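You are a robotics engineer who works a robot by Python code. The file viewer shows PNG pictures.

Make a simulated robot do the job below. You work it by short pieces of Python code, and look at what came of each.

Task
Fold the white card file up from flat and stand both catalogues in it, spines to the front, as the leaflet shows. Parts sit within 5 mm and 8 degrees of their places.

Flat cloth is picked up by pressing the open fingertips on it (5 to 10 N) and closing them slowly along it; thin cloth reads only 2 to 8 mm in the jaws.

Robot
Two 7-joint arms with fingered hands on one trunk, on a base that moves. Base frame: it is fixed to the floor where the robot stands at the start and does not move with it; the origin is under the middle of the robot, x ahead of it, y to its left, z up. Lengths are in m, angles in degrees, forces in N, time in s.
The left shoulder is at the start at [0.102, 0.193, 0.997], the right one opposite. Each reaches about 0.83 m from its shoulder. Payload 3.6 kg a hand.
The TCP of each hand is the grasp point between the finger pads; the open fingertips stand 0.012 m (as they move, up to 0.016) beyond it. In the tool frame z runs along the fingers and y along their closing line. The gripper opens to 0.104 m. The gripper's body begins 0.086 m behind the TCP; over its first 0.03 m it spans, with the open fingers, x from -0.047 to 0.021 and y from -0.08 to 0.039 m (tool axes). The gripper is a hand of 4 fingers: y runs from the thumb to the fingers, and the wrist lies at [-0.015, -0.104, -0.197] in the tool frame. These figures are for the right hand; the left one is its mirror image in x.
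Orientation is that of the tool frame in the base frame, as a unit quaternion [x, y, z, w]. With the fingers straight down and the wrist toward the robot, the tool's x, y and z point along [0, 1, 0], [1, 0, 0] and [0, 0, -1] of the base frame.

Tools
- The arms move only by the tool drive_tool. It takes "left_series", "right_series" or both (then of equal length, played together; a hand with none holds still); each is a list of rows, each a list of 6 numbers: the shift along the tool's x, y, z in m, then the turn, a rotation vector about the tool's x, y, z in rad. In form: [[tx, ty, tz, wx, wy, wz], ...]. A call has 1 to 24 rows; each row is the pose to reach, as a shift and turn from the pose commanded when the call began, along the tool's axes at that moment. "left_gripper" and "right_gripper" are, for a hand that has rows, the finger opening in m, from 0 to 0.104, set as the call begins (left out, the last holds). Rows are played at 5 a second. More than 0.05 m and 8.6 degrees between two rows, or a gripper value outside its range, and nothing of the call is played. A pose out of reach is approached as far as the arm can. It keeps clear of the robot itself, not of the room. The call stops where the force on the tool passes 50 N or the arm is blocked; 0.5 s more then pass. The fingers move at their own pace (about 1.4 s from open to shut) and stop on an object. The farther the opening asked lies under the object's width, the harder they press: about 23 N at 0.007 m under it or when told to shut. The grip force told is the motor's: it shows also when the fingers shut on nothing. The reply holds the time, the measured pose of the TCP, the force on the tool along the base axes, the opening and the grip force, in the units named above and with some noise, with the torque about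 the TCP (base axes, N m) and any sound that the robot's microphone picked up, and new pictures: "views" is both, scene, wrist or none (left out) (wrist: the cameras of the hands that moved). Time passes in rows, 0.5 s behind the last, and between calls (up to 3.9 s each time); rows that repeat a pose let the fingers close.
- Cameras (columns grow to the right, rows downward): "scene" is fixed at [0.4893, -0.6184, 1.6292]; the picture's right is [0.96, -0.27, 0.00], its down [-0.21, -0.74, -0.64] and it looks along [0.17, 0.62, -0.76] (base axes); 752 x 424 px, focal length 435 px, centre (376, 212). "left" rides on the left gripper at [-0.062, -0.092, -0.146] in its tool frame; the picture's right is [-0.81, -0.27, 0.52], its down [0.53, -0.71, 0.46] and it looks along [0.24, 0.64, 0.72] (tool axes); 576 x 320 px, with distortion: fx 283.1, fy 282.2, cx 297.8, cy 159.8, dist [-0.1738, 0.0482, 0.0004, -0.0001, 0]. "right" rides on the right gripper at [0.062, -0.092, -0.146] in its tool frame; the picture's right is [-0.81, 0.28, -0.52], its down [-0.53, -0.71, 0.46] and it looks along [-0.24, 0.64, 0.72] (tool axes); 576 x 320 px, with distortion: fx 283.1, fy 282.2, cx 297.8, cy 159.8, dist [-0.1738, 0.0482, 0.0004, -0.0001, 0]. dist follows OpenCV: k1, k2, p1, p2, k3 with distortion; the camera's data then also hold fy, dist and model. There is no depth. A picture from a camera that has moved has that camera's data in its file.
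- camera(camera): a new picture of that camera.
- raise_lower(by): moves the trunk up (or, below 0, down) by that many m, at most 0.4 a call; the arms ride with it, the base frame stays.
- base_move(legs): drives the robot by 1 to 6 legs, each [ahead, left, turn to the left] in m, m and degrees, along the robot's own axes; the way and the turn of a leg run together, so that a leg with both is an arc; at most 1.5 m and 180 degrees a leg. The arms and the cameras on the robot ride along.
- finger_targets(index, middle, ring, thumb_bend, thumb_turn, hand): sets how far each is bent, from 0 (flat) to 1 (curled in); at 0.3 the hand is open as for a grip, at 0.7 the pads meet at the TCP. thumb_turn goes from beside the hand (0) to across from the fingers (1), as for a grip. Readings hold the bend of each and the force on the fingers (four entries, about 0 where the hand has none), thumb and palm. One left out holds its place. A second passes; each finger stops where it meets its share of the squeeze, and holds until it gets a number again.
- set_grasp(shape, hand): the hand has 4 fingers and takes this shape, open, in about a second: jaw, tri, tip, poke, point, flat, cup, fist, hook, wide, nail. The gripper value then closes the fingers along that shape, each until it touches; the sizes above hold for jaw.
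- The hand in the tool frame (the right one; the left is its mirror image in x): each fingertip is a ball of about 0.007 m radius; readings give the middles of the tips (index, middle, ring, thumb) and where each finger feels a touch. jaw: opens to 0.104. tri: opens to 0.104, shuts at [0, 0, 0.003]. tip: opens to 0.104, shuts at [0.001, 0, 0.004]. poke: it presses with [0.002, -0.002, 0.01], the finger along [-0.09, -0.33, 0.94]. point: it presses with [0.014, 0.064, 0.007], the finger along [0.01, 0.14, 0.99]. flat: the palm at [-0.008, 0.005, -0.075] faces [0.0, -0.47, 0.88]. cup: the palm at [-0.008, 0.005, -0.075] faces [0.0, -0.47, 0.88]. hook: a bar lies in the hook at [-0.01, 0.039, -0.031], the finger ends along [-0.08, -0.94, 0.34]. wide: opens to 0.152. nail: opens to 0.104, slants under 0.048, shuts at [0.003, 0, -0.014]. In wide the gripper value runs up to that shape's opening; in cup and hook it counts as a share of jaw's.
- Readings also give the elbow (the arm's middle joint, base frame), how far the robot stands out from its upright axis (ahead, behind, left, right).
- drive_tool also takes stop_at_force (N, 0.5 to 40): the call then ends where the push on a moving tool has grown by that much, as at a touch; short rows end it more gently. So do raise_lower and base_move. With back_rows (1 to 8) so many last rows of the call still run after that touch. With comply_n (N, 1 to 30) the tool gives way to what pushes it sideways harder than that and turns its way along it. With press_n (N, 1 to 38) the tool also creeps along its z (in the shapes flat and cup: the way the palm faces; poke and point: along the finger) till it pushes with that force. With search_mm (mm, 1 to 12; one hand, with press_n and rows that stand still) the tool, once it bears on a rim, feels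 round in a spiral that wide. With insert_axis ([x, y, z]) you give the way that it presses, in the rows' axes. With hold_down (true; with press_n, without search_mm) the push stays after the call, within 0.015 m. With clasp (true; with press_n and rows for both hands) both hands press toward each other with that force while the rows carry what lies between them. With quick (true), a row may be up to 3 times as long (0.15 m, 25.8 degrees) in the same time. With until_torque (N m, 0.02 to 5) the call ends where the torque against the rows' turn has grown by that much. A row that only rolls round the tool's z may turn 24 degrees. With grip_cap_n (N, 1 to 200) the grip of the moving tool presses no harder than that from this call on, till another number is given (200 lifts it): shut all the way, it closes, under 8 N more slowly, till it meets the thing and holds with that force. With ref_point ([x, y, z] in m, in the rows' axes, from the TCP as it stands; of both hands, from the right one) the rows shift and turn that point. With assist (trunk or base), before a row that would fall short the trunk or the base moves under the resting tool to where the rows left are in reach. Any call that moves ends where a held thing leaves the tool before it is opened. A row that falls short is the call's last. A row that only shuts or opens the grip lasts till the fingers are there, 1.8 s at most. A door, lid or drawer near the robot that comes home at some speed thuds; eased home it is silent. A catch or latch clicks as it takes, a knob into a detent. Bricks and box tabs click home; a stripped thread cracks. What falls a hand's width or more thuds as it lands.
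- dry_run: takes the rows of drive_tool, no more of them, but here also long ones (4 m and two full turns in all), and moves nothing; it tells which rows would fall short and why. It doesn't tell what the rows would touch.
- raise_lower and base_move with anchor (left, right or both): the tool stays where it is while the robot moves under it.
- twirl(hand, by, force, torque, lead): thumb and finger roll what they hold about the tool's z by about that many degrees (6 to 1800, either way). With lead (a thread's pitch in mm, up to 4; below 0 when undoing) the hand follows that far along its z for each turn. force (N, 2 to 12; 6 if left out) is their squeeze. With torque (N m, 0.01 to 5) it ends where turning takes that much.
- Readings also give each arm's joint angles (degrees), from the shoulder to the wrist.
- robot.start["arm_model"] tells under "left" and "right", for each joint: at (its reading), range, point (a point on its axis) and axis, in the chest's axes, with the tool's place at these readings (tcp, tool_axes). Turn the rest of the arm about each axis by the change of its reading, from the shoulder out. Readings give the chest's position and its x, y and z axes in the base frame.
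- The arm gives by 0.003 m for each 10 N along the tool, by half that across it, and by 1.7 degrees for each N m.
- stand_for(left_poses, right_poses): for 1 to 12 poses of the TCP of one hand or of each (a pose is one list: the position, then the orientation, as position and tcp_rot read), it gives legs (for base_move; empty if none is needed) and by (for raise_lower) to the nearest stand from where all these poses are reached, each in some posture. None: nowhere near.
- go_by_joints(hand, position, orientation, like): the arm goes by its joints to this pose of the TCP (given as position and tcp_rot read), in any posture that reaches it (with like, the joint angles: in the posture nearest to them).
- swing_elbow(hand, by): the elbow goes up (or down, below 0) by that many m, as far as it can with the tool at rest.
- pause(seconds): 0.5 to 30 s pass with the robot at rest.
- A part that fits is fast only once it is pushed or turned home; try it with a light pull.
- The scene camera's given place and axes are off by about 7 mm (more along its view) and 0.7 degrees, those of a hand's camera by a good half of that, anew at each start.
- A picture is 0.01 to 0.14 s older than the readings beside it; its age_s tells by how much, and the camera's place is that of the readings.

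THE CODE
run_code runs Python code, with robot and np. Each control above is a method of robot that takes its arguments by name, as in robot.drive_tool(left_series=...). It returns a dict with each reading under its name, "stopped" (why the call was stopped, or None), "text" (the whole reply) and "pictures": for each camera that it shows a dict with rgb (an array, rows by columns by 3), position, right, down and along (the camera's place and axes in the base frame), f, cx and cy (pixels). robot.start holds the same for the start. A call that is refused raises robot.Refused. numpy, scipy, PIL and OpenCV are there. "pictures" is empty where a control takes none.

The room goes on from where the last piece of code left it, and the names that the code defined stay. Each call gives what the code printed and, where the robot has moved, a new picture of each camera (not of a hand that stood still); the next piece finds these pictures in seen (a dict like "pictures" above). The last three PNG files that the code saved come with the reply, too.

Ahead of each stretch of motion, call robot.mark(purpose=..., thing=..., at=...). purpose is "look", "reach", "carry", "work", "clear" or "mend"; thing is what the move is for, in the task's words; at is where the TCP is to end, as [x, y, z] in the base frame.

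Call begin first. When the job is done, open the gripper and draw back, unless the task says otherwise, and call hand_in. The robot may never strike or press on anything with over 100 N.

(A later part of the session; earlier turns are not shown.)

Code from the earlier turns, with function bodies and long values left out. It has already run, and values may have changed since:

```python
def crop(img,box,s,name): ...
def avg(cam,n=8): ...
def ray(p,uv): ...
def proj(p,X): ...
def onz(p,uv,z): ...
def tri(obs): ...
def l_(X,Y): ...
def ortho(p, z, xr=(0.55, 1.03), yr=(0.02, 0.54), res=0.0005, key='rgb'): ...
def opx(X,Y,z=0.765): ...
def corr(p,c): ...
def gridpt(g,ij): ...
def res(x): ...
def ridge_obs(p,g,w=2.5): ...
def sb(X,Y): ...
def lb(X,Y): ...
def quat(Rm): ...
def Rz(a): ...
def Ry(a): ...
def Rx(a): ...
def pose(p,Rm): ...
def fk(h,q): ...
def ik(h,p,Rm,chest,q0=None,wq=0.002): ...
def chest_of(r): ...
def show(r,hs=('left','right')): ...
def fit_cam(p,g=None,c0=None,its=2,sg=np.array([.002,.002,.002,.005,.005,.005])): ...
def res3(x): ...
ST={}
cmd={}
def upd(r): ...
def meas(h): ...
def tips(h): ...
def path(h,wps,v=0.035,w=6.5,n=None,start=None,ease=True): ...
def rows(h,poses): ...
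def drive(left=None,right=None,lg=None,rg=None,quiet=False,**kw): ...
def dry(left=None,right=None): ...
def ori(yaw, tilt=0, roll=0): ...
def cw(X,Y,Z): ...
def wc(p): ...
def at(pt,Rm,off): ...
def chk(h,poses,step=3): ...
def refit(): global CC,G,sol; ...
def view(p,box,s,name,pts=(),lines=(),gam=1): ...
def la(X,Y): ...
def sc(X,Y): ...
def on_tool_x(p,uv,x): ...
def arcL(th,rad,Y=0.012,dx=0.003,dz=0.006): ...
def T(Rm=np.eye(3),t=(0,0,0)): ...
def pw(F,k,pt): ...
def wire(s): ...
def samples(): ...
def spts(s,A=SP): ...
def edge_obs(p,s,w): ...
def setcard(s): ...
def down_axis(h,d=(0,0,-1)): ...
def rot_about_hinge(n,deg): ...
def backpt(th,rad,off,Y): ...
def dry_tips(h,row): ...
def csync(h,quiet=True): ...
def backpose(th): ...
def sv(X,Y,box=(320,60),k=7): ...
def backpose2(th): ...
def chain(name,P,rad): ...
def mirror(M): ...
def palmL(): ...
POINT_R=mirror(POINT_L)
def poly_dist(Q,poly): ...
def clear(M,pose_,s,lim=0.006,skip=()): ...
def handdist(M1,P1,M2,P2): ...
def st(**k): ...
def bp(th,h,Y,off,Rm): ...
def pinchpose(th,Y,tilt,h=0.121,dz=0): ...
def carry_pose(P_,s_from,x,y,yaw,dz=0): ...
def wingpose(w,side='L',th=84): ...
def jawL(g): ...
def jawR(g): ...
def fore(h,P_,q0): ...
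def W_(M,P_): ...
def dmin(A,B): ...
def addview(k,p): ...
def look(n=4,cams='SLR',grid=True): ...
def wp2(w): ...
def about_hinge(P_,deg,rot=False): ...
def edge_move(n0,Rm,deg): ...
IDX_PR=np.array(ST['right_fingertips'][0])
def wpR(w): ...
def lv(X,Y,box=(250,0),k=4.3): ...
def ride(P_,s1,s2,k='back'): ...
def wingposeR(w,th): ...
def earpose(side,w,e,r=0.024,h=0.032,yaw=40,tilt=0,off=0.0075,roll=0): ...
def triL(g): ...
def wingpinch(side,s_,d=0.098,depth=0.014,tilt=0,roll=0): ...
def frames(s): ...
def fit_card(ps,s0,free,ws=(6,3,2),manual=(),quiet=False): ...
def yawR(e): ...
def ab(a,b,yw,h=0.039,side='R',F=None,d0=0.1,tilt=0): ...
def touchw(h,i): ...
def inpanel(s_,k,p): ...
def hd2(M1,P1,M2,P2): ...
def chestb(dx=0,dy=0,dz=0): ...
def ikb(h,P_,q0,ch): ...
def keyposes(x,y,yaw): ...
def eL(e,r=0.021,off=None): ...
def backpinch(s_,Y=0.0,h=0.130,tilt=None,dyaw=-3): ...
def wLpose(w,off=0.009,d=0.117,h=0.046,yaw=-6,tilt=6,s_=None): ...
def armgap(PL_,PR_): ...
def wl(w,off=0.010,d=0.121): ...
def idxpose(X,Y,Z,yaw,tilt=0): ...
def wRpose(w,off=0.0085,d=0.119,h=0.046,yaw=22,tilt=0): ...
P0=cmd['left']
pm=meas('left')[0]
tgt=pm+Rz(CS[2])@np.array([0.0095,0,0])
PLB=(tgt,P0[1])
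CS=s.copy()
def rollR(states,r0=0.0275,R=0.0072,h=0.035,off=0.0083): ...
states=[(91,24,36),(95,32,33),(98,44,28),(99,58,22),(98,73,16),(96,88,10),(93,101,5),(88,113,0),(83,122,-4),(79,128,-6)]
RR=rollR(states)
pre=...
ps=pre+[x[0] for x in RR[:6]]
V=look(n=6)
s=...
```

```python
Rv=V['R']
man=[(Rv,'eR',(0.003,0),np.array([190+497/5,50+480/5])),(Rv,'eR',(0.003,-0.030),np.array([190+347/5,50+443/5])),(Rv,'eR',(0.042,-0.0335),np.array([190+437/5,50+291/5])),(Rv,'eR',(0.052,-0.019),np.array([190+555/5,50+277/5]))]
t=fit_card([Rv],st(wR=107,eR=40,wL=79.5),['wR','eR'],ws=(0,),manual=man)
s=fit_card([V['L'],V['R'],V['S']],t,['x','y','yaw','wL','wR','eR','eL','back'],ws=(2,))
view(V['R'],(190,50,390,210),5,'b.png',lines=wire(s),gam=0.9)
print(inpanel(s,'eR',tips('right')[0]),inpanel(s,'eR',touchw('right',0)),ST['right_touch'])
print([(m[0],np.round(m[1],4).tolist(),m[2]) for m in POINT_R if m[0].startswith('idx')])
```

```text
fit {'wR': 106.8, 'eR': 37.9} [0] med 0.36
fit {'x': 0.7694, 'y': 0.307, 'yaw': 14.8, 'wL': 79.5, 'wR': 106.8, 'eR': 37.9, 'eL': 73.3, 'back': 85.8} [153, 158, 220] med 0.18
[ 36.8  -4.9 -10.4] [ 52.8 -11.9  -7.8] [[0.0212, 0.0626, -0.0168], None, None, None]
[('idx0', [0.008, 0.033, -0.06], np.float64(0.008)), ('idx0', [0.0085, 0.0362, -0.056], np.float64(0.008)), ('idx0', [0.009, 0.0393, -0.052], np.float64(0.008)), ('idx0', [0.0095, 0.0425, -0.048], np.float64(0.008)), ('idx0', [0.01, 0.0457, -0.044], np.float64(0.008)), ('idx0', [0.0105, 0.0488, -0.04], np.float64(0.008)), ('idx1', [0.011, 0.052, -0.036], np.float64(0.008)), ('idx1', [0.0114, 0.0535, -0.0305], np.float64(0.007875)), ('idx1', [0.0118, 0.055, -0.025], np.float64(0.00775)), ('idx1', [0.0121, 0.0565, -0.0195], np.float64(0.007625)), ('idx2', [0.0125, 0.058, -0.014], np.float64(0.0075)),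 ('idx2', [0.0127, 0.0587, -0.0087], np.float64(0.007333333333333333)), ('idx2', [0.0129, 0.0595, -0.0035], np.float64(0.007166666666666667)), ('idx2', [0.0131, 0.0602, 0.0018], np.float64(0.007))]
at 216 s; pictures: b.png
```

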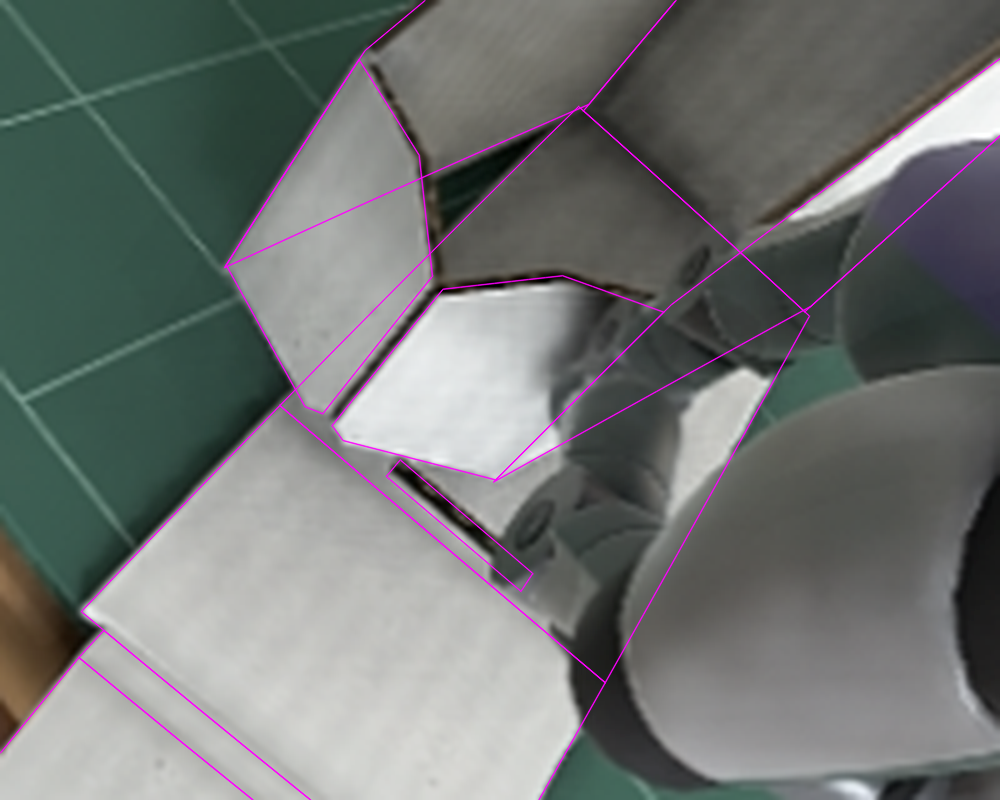

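```python
CS=s.copy(); setcard(CS)
ps=[earpose('R',w,38,r=rr,h=0.034,yaw=yw,off=0.009)[0] for w,rr,yw in((103,0.008,14),(98,0.012,18),(94.5,0.015,21))]
r=drive(right=ps,quiet=True)
csync('left')
P0=cmd['left']; PLD=(np.array([0.7660,0.3043,P0[0][2]]),P0[1])
robot.mark(purpose='work',thing='white card file (clamp the right side on the floor)',at=[0.7687,0.3053,0.894])
r=drive(left=path('left',[PLD],n=4)+[PLD]*3,press_n=13,hold_down=True,insert_axis=down_axis('left'))
print('F card',np.round(np.array(ST['left_ft_force'])@Rz(CS[2]),1),ST['left_fingertips'],ST['left_ft_torque'])
V=look(n=6)
s=fit_card([V['L'],V['R'],V['S']],st(back=90.6,wR=94),['x','y','yaw','back','wL','wR','eR'],ws=(6,3,2))
view(V['R'],(170,40,370,200),5,'b.png',lines=wire(s),gam=0.9)
view(V['R'],(170,40,370,200),5,'c.png',gam=0.9)
print(inpanel(s,'eR',tips('right')[0]),ST['right_finger forces'])
```

```text
t 218.5 stopped None []
left [0.7689, 0.3056, 0.8952] F [5.1, 1.4, 13.5] gap 0.0 grip 22.9 ff [16.4, 13.2, 0.2, 0.0, 24.5, 0.0] q [108.3, 10.9, -66.6, 66.2, 38.8, -92.2, 69.2] elb [0.4833, 0.4884, 1.048]
  err mm [2.9 1.3 8.2] deg 0.8
["left joints allow a turn about the tool's z of: [100.0, -40.0]", 'stops so far: 1, the hardest at 50 N']
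F card [ 5.3  0.1 13.5] [[-0.0078, 0.0017, 0.0037], [0.0126, 0.0054, 0.0036], [0.0244, -0.0048, -0.0653], [0.0015, -0.0074, 0.0024]] [0.06, -0.07, -0.02]
fit {'x': 0.7691, 'y': 0.3069, 'yaw': 14.4, 'back': 90.5, 'wL': 79.2, 'wR': 89.0, 'eR': 2.7} [155, 196, 269] med 0.21
[ 47.1 -10.7  14.8] [0.3, 0.1, 0.1, 0.0, 0.0, 0.1]
at 219 s; pictures: scene, right, left, b.png, c.png
```

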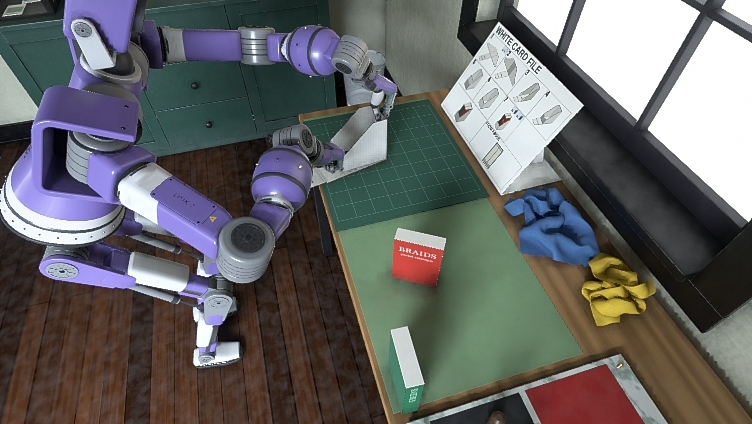

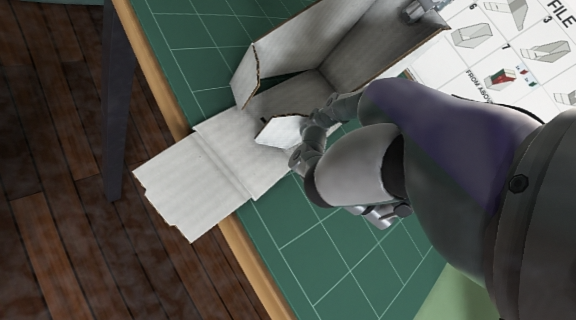

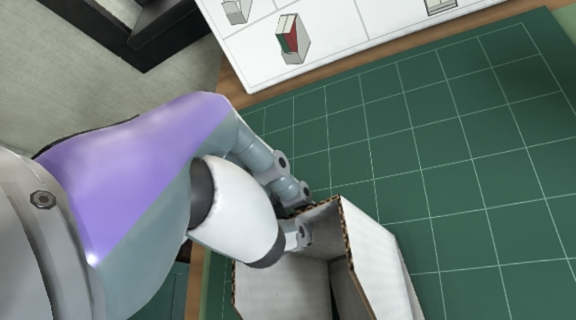

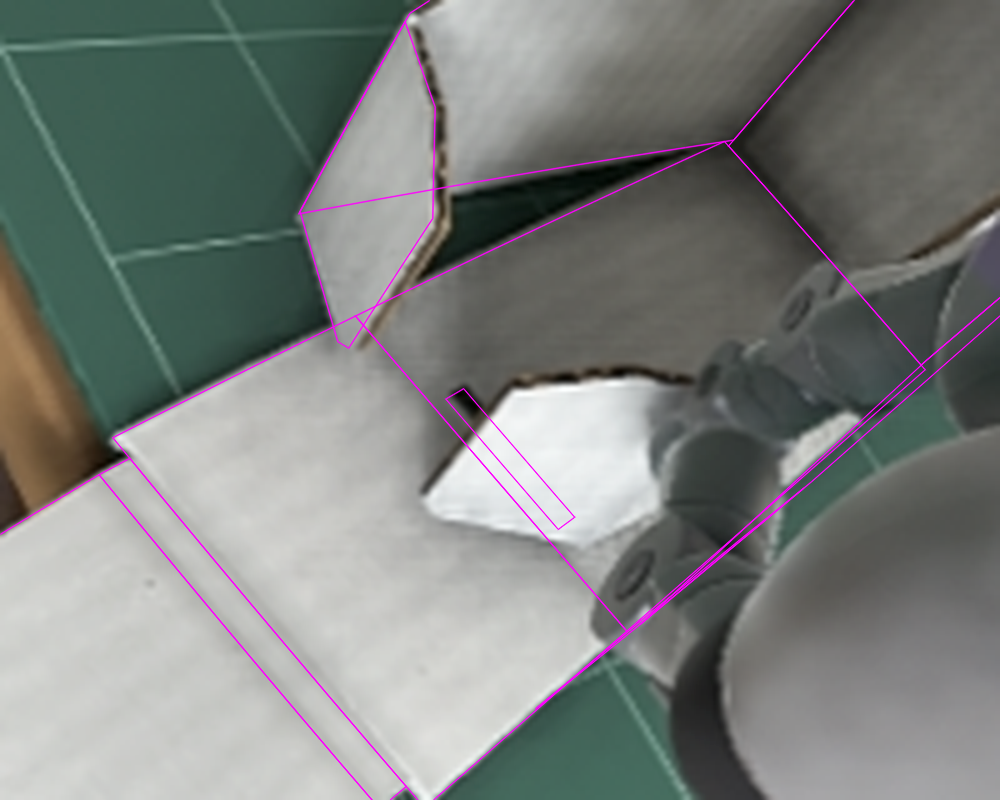

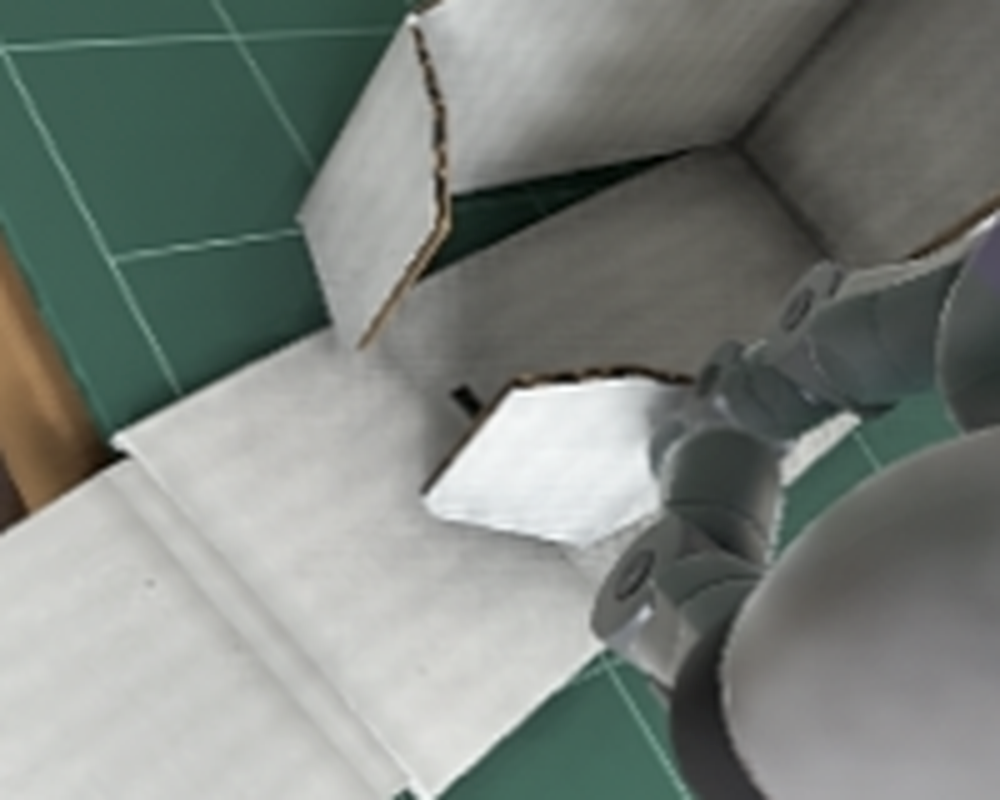

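```python
Rv=V['R']
def mp(box,sc,items,p): return [(p,k,q,np.array([box[0]+u/sc,box[1]+v/sc])) for k,q,(u,v) in items]
man=mp((170,40),5,[('eR',(0.003,0),(578,543)),('eR',(0.003,-0.030),(435,517)),('eR',(0.042,-0.0335),(513,387)),('eR',(0.052,-0.019),(635,374))],Rv)
t=s.copy(); t[5]=96; t[7]=36
s=fit_card([Rv],t,['wR','eR'],ws=(0,),manual=man)
print(inpanel(s,'eR',tips('right')[0]))
CS=s.copy(); setcard(CS)
for e,yw in[(38,21),(60,18),(90,12),(120,10),(150,14)]:
    P_,t_=earpose('R',CS[5],e,r=0.022,h=0.036,yaw=yw,off=0.0085)
    print(e,np.round(wc(P_[0]+P_[1]@IDX_PR),4),clear(POINT_R,P_,t_,0.008),armgap(cmd['left'],P_),np.round(wc(pw(frames(t_),'eR',(0.02,-0.0335,0)))[:2],4))
```

```text
fit {'wR': 96.8, 'eR': 35.0} [0] med 0.5
[47.1 -6.6 -9.4]
38 [-0.1527 -0.0119  0.0354] {'idx2-eR': 4.0, 'idx1-eR': 7.8} 116 [-0.1548  0.0023]
60 [-0.1476 -0.0045  0.0354] {'idx2-eR': 3.7, 'idx1-eR': 7.2} 106 [-0.1442  0.0095]
90 [-0.137   0.0015  0.0355] {'idx2-eR': 2.9, 'idx1-eR': 5.8} 89 [-0.127  0.012]
120 [-0.1248  0.0014  0.0356] {'idx2-eR': 1.5, 'idx1-eR': 3.2} 79 [-0.1109  0.0055]
150 [-0.1143 -0.0048  0.0357] {'idx2-eR': -1.4, 'idx1-eR': -0.7, 'idx1-wR': 3.6, 'idx2-wR': 5.9, 'idx0-wR': 7.6} 80 [-0.1002 -0.0081]
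at 219 s; pictures: none, as the robot has not moved
```

```python
def eRp(e,r=0.022,off=0.0085): return earpose('R',CS[5],e,r=r,h=0.037,yaw=np.interp(e,[35,60,90,120,150],[21,17,10,2,-5]),off=off)[0]
ps=[eRp(35,0.015,0.011),eRp(35,0.022,0.010)]+[eRp(e) for e in(48,63,78,92,102)]
robot.mark(purpose='work',thing='right ear of the white card file (fold it in)',at=[float(v) for v in eRp(150)[0]])
r=drive(right=ps)
print('F card',np.round(np.array(ST['left_ft_force'])@Rz(CS[2]),1))
V=look(n=6)
s=fit_card([V['L'],V['R'],V['S']],st(eR=100),['wL','wR','eR'],ws=(4,2))
view(V['R'],(190,50,390,210),5,'b.png',lines=wire(s),gam=0.9)
view(V['S'],(290,90,420,210),7,'a.png',lines=wire(s))
print(inpanel(s,'eR',tips('right')[0]),inpanel(s,'eR',touchw('right',0)),ST['right_finger forces'])
```

```text
t 220.4 stopped None []
right [0.5868, 0.2391, 0.8005] F [-2.0, -0.5, -0.5] gap 0.0962 grip 0.0 ff [1.7, 0.0, 0.0, 0.1, 0.1, 0.0] q [90.6, 35.0, -76.4, 118.5, -146.4, 77.3, -120.9] elb [0.4114, -0.089, 0.9745]
  err mm [-0.1 -0.5 -0.9] deg 0.1
["right joints allow a turn about the tool's z of: [90.0, -40.0]", 'stops so far: 1, the hardest at 50 N']
F card [ 2.9  0.5 14.4]
fit {'wL': 79.4, 'wR': 97.7, 'eR': 100.0} [156, 146, 251] med 0.26
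[ 36.8 -18.6  -8.8] [ 38.9 -18.2  -1.7] [1.7, 0.0, 0.0, 0.1, 0.1, 0.0]
at 221 s; pictures: scene, right, b.png, a.png
```

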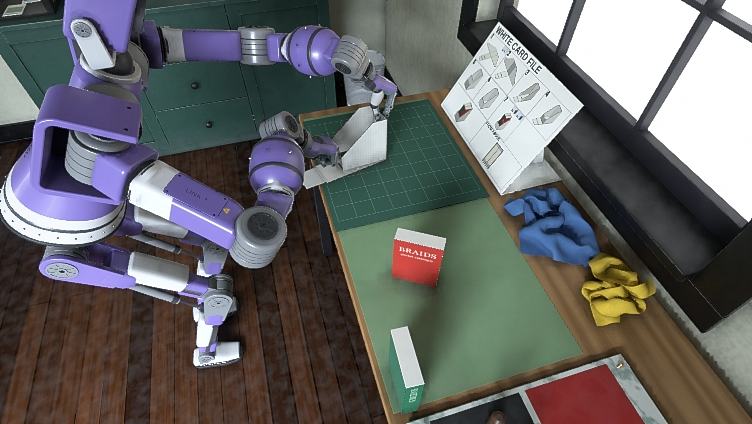

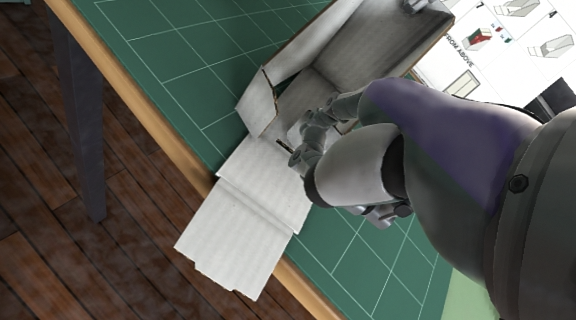

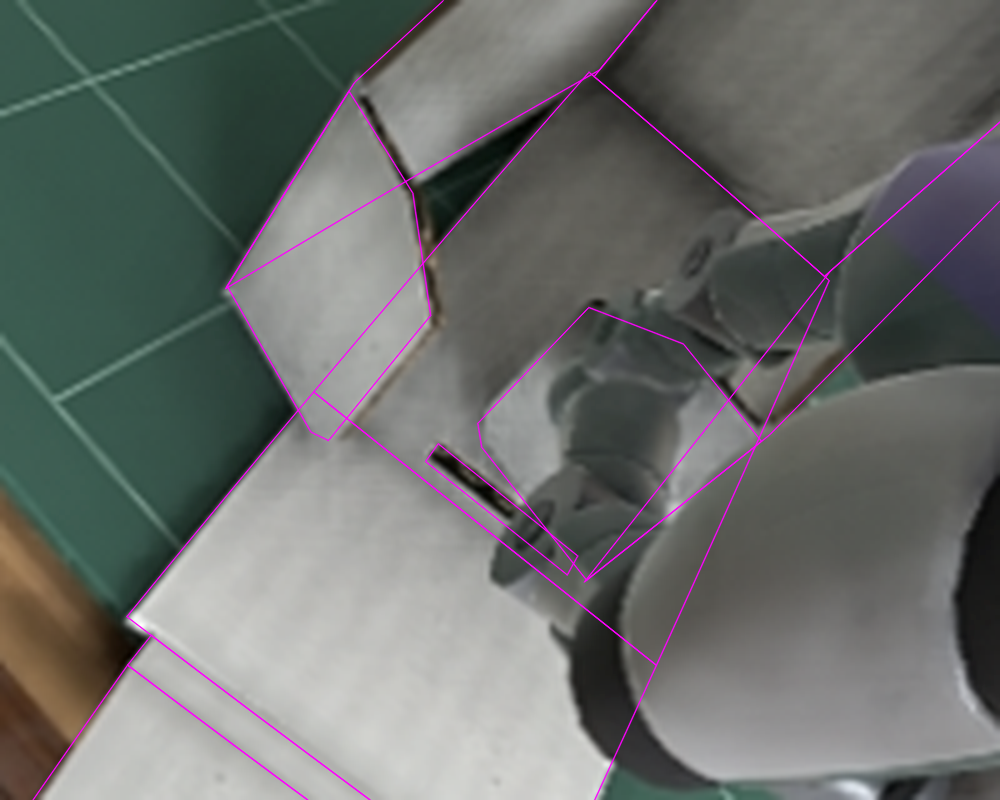

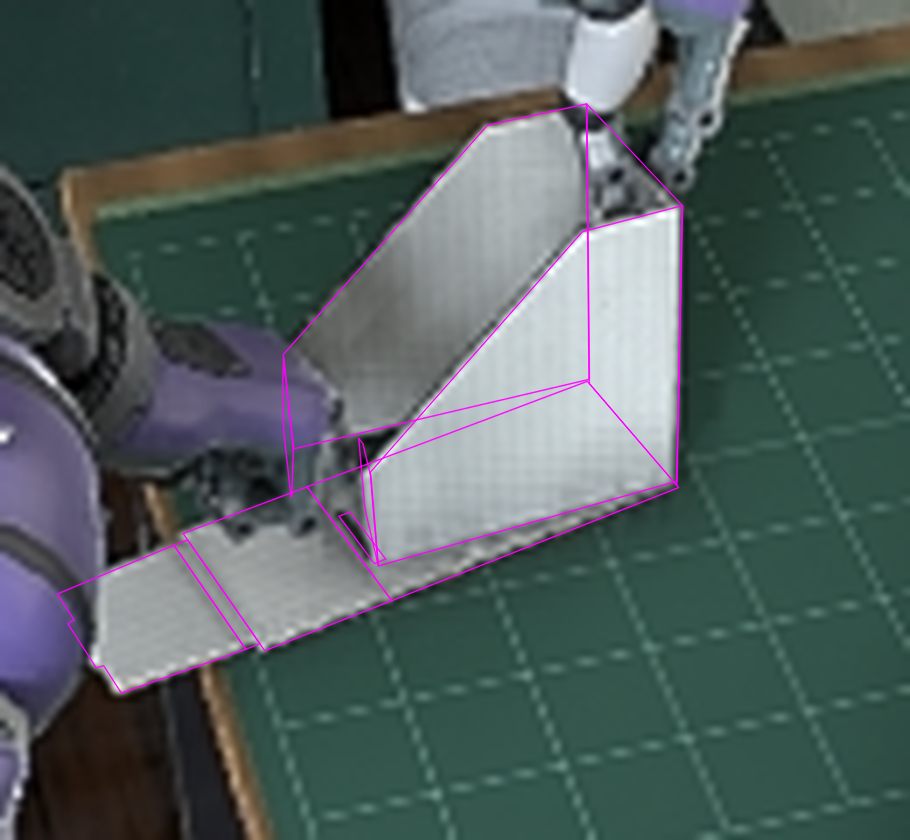

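```python
CS=s.copy(); setcard(CS)
ps=[eRp(e,r=0.0225) for e in(110,120,130,139,146,151)]
print(clear(POINT_R,ps[-1],st(eR=150),0.008))
r=drive(right=ps)
print('F card',np.round(np.array(ST['left_ft_force'])@Rz(CS[2]),1))
V=look(n=6)
s=fit_card([V['L'],V['R'],V['S']],st(eR=145,wR=96),['wL','wR','eR'],ws=(5,3,2))
view(V['R'],(190,50,390,210),5,'b.png',lines=wire(s),gam=0.9)
view(V['S'],(290,90,420,210),7,'a.png',lines=wire(s))
print(inpanel(s,'eR',tips('right')[0]),inpanel(s,'eR',touchw('right',0)),ST['right_finger forces'])
```

```text
{'idx2-eR': 0.0, 'idx1-eR': 1.5, 'idx1-wR': 6.3, 'idx2-wR': 7.4}
t 222.3 stopped None []
right [0.6004, 0.2513, 0.8008] F [-1.8, 0.7, 0.0] gap 0.0 grip 0.1 ff [1.1, 0.0, 0.0, 0.0, 0.0, 0.1] q [90.5, 28.9, -75.9, 114.7, -150.9, 85.8, -110.8] elb [0.4232, -0.059, 0.9665]
  err mm [-0.   0.3 -0.7] deg 0.3
["right joints allow a turn about the tool's z of: [70.0, -50.0]", 'stops so far: 1, the hardest at 50 N']
F card [ 2.2  0.4 13.1]
fit {'wL': 79.5, 'wR': 96.8, 'eR': 125.8} [161, 152, 268] med 0.29
[ 37.  -26.4   2.5] [ 36.9 -22.5   7.6] [1.1, 0.0, 0.0, 0.0, 0.0, 0.1]
at 222 s; pictures: scene, right, b.png, a.png
```

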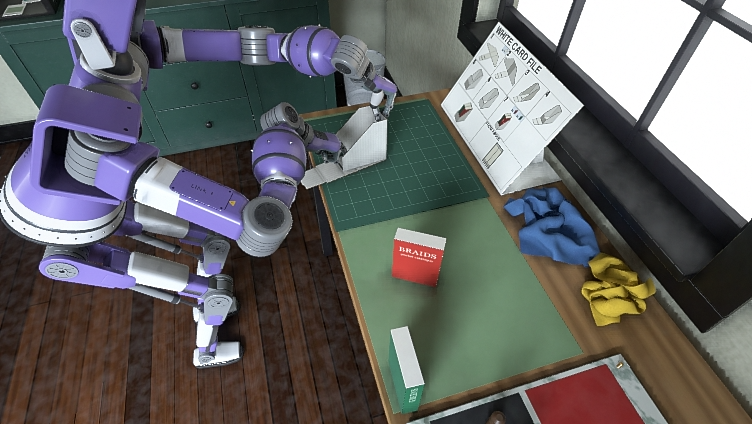

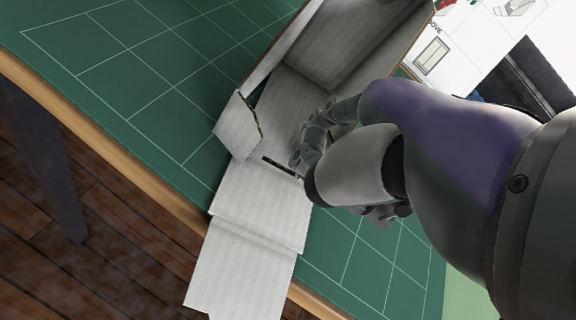

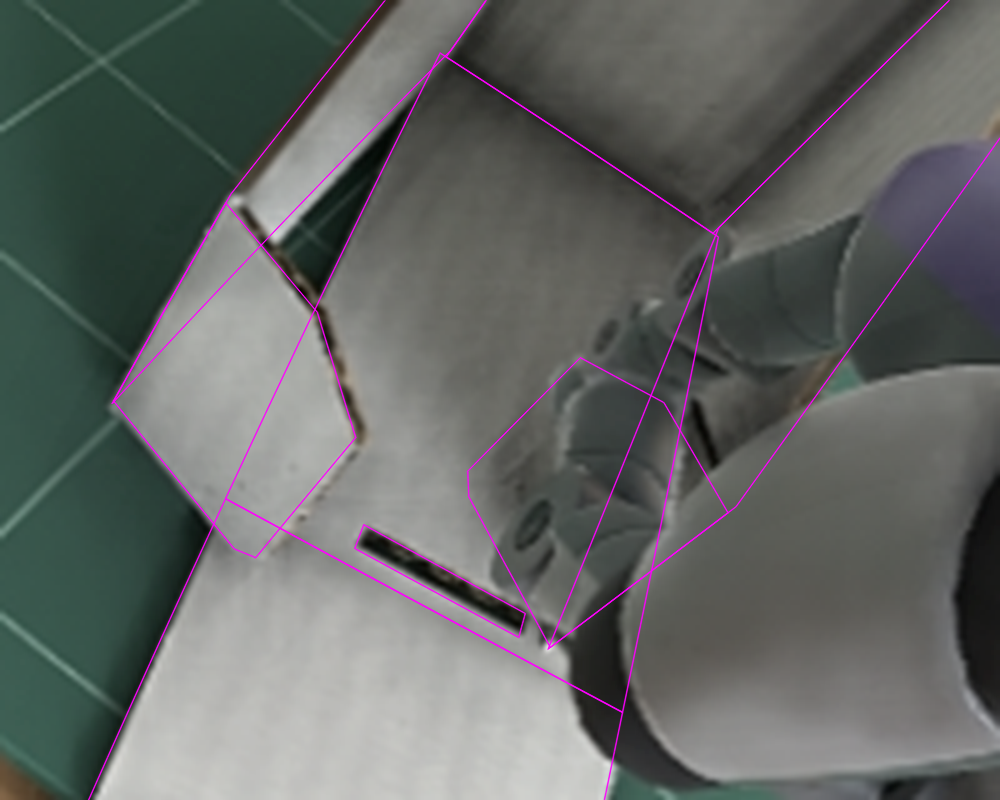

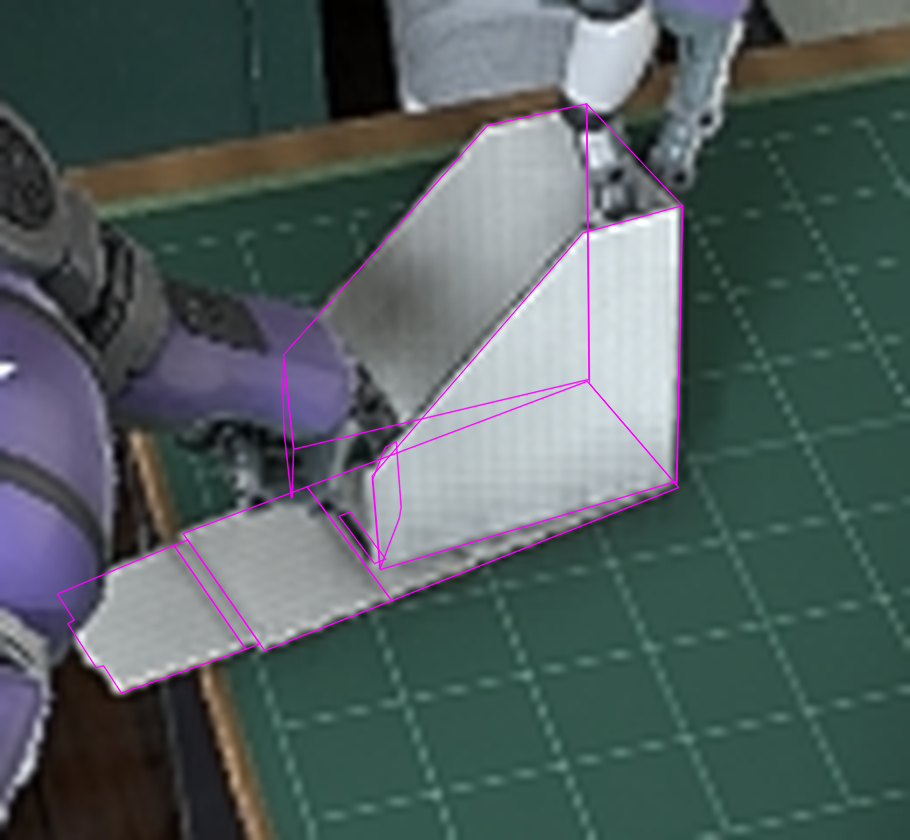

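```python
s[5]=96.8; s[7]=150; CS=s.copy(); setcard(CS)
ps=[eRp(e,r=0.0225) for e in(142,128,113,100,92)]
r=drive(right=ps,quiet=True); print(ST['right_finger forces'])
csync('left')
P0=cmd['left']; PLB=(P0[0]+Rz(CS[2])@np.array([0.0055,0,0]),P0[1])
r=drive(left=path('left',[PLB],n=2)+[PLB],press_n=13,hold_down=True,insert_axis=down_axis('left'),quiet=True)
print('F card',np.round(np.array(ST['left_ft_force'])@Rz(CS[2]),1),ST['right_finger forces'])
V=look(n=6)
s=fit_card([V['L'],V['R'],V['S']],st(eR=92,wR=95,back=88.5),['x','y','yaw','back','wL','wR','eR'],ws=(5,3,2))
view(V['R'],(190,50,390,210),5,'b.png',lines=wire(s),gam=0.9)
view(V['S'],(290,90,420,210),7,'a.png',lines=wire(s))
print(inpanel(s,'eR',tips('right')[0]))
```

```text
[0.2, 0.0, 0.1, 0.1, 0.0, 0.0]
F card [ 1.1  0.3 13.1] [0.2, 0.1, 0.0, 0.0, 0.1, 0.1]
fit {'x': 0.7685, 'y': 0.3062, 'yaw': 14.4, 'back': 88.1, 'wL': 79.3, 'wR': 93.0, 'eR': 92.1} [163, 140, 274] med 0.25
[ 33.2 -31.   -7.4]
at 225 s; pictures: scene, right, left, b.png, a.png
```

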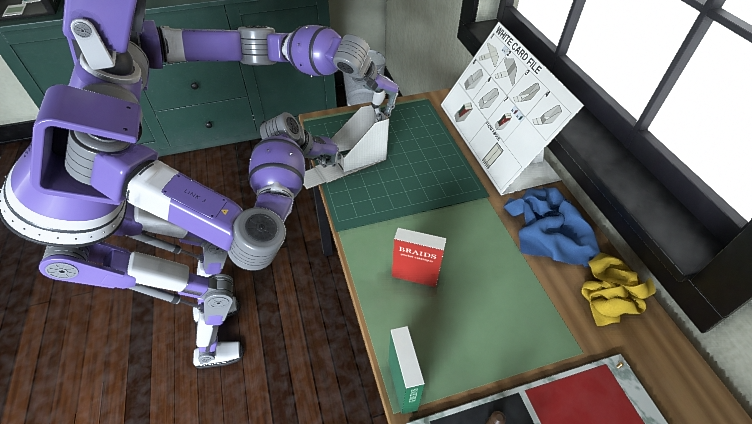

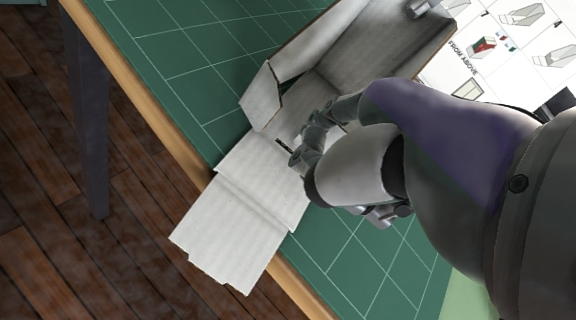

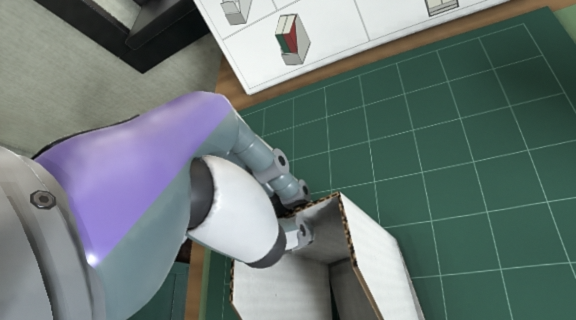

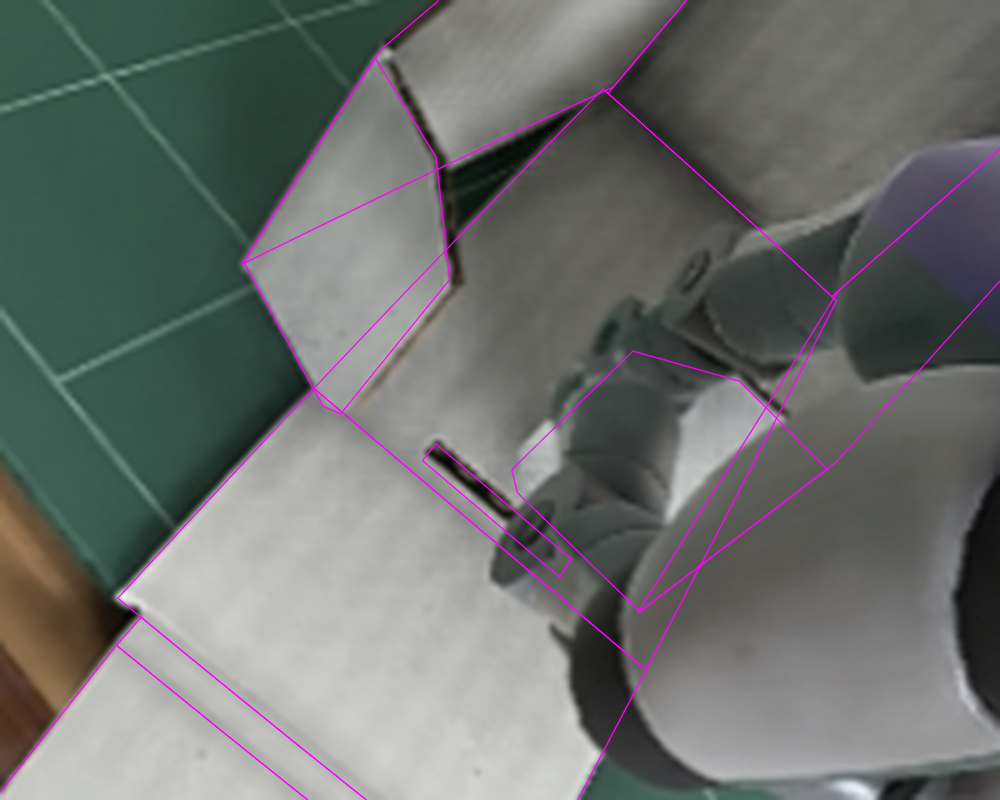

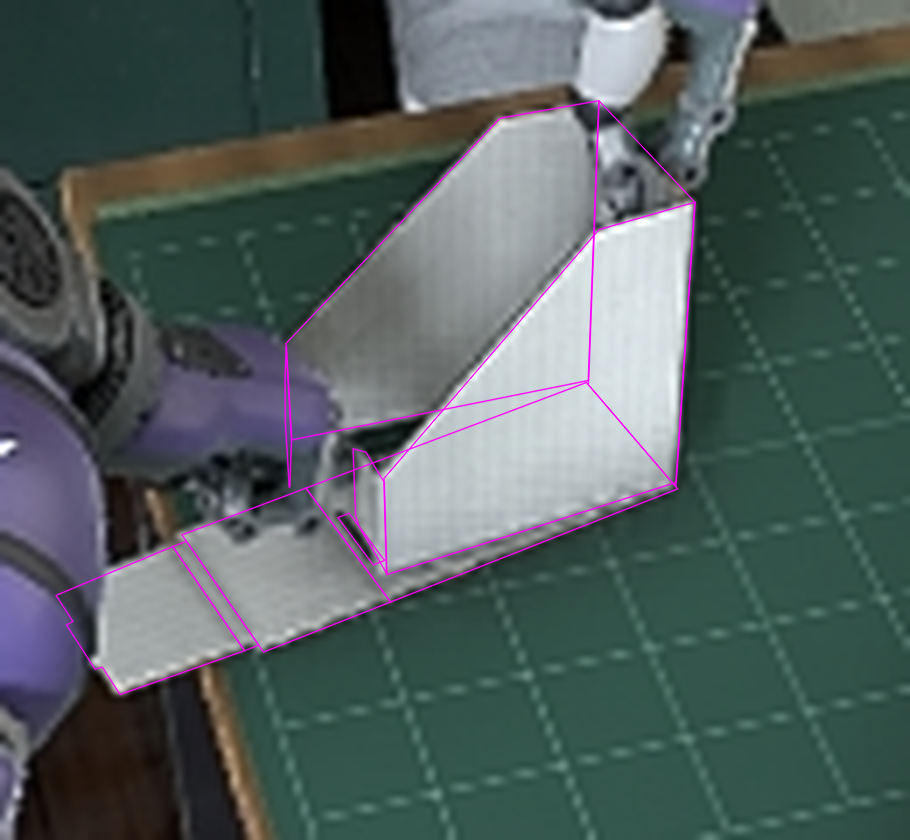

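```python
CS=s.copy(); setcard(CS)
t=st(wR=88.2,eR=92,back=90.5)
c=pw(frames(t),'eR',(0.037,-0.030,-0.0078)); print(np.round(wc(c),4),np.round(wc(tips('right')[0]),4))
P1=at(c,cmd['right'][1],IDX_PR)
r=drive(right=path('right',[P1],n=3),quiet=True); print(ST['right_finger forces'])
V=look(n=8)
s=fit_card([V['L'],V['R'],V['S']],st(eR=91,wR=88.5),['wL','wR','eR'],ws=(4,2))
view(V['R'],(190,50,390,210),5,'b.png',lines=wire(s),gam=0.9)
view(V['S'],(320,125,400,195),12,'a.png',lines=wire(s))
view(V['L'],(290,180,460,320),6,'c.png',lines=wire(s))
print(inpanel(s,'eR',tips('right')[0]))
```

```text
[-0.1396 -0.0109  0.0366] [-0.135   0.0017  0.0384]
[0.2, 0.0, 0.0, 0.0, 0.0, 0.1]
fit {'wL': 79.2, 'wR': 86.9, 'eR': 137.4} [177, 146, 289] med 0.29
[ 33.1 -16.2 -28.1]
at 226 s; pictures: scene, right, b.png, a.png, c.png
```

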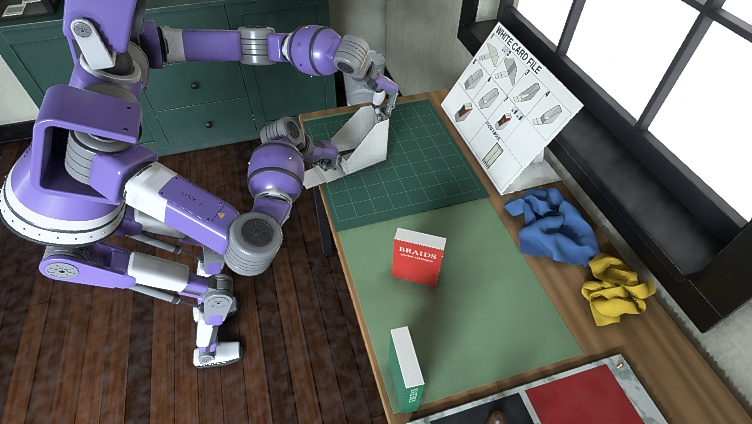

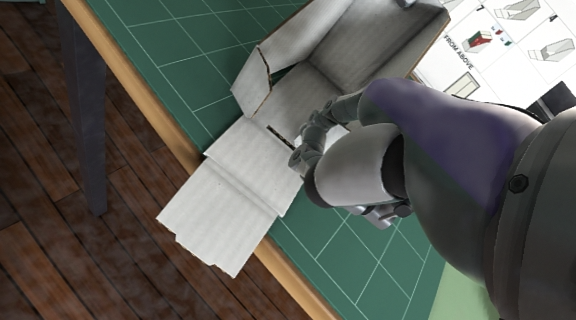

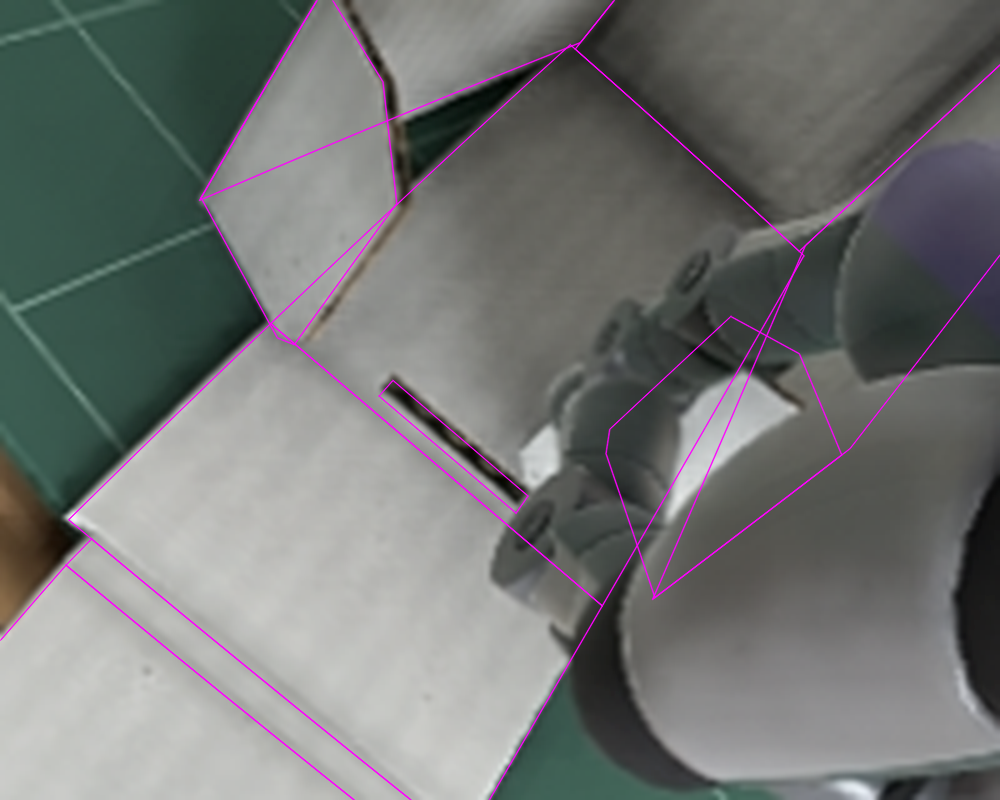

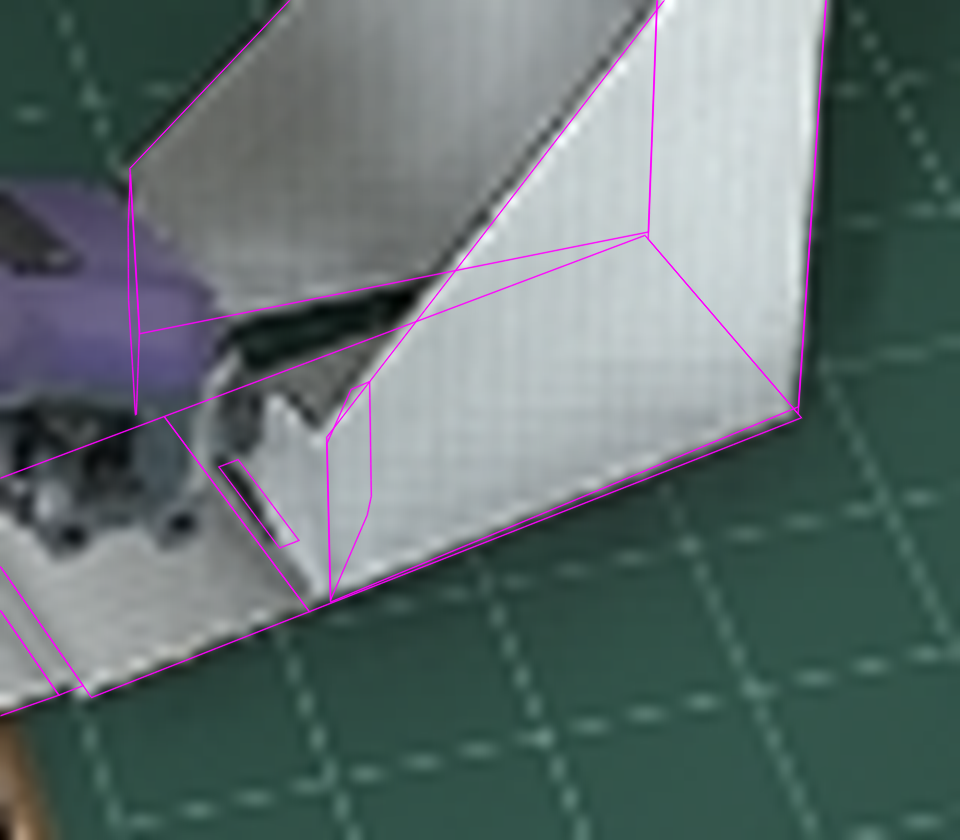

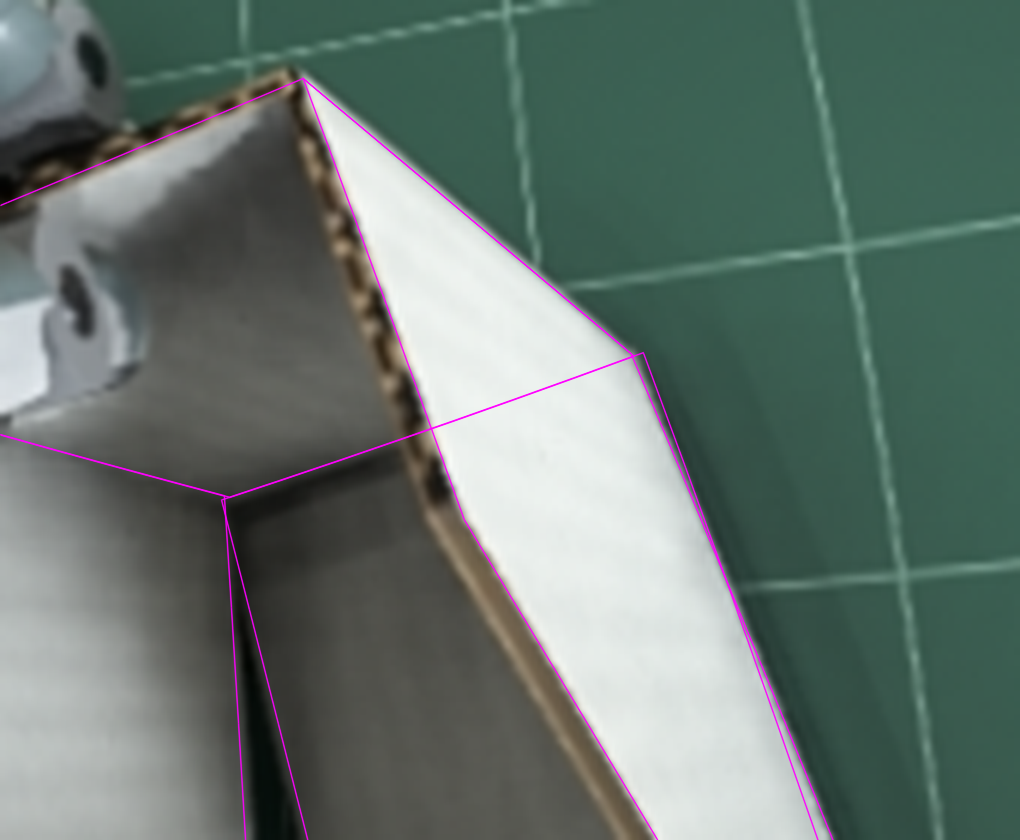

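```python
s[5]=87.5; s[7]=92; CS=s.copy(); setcard(CS)
csync('left')
P0=cmd['left']; PLD=(P0[0]+Rz(CS[2])@np.array([-0.0055,0,0]),P0[1])
robot.mark(purpose='work',thing='white card file (back upright, ears resting on the floor)',at=[0.7685,0.305,0.894])
r=drive(left=path('left',[PLD],n=3)+[PLD]*5,press_n=5,hold_down=True,insert_axis=down_axis('left',Rz(CS[2])@np.array([-1,0,0])))
print('F card',np.round(np.array(ST['left_ft_force'])@Rz(CS[2]),1),ST['right_finger forces'])
V=look(n=8)
s=fit_card([V['L'],V['R'],V['S']],st(back=90.9),['x','y','yaw','back','wL','wR'],ws=(3,2))
view(V['R'],(190,50,390,210),5,'b.png',lines=wire(s),gam=0.9)
view(V['S'],(320,125,400,195),12,'a.png')
print(inpanel(s,'eR',tips('right')[0]))
```

```text
t 227.7 stopped None []
left [0.767, 0.3028, 0.8929] F [2.3, 0.9, 13.0] gap 0.0 grip 23.0 ff [16.3, 10.8, 0.1, 0.1, 24.6, 0.0] q [108.0, 11.0, -66.4, 66.8, 38.7, -92.6, 69.4] elb [0.4821, 0.4861, 1.045]
  err mm [ 0.5 -1.2  7.7] deg 0.8
["left joints allow a turn about the tool's z of: [100.0, -40.0]", 'stops so far: 1, the hardest at 50 N']
F card [ 2.5  0.3 13. ] [0.5, 0.1, 0.0, 0.0, 0.0, 0.0]
fit {'x': 0.7683, 'y': 0.3057, 'yaw': 14.2, 'back': 90.9, 'wL': 79.2, 'wR': 86.6} [185, 148, 275] med 0.19
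[ 39.7 -31.4  -4.8]
at 228 s; pictures: scene, right, left, b.png, a.png
```

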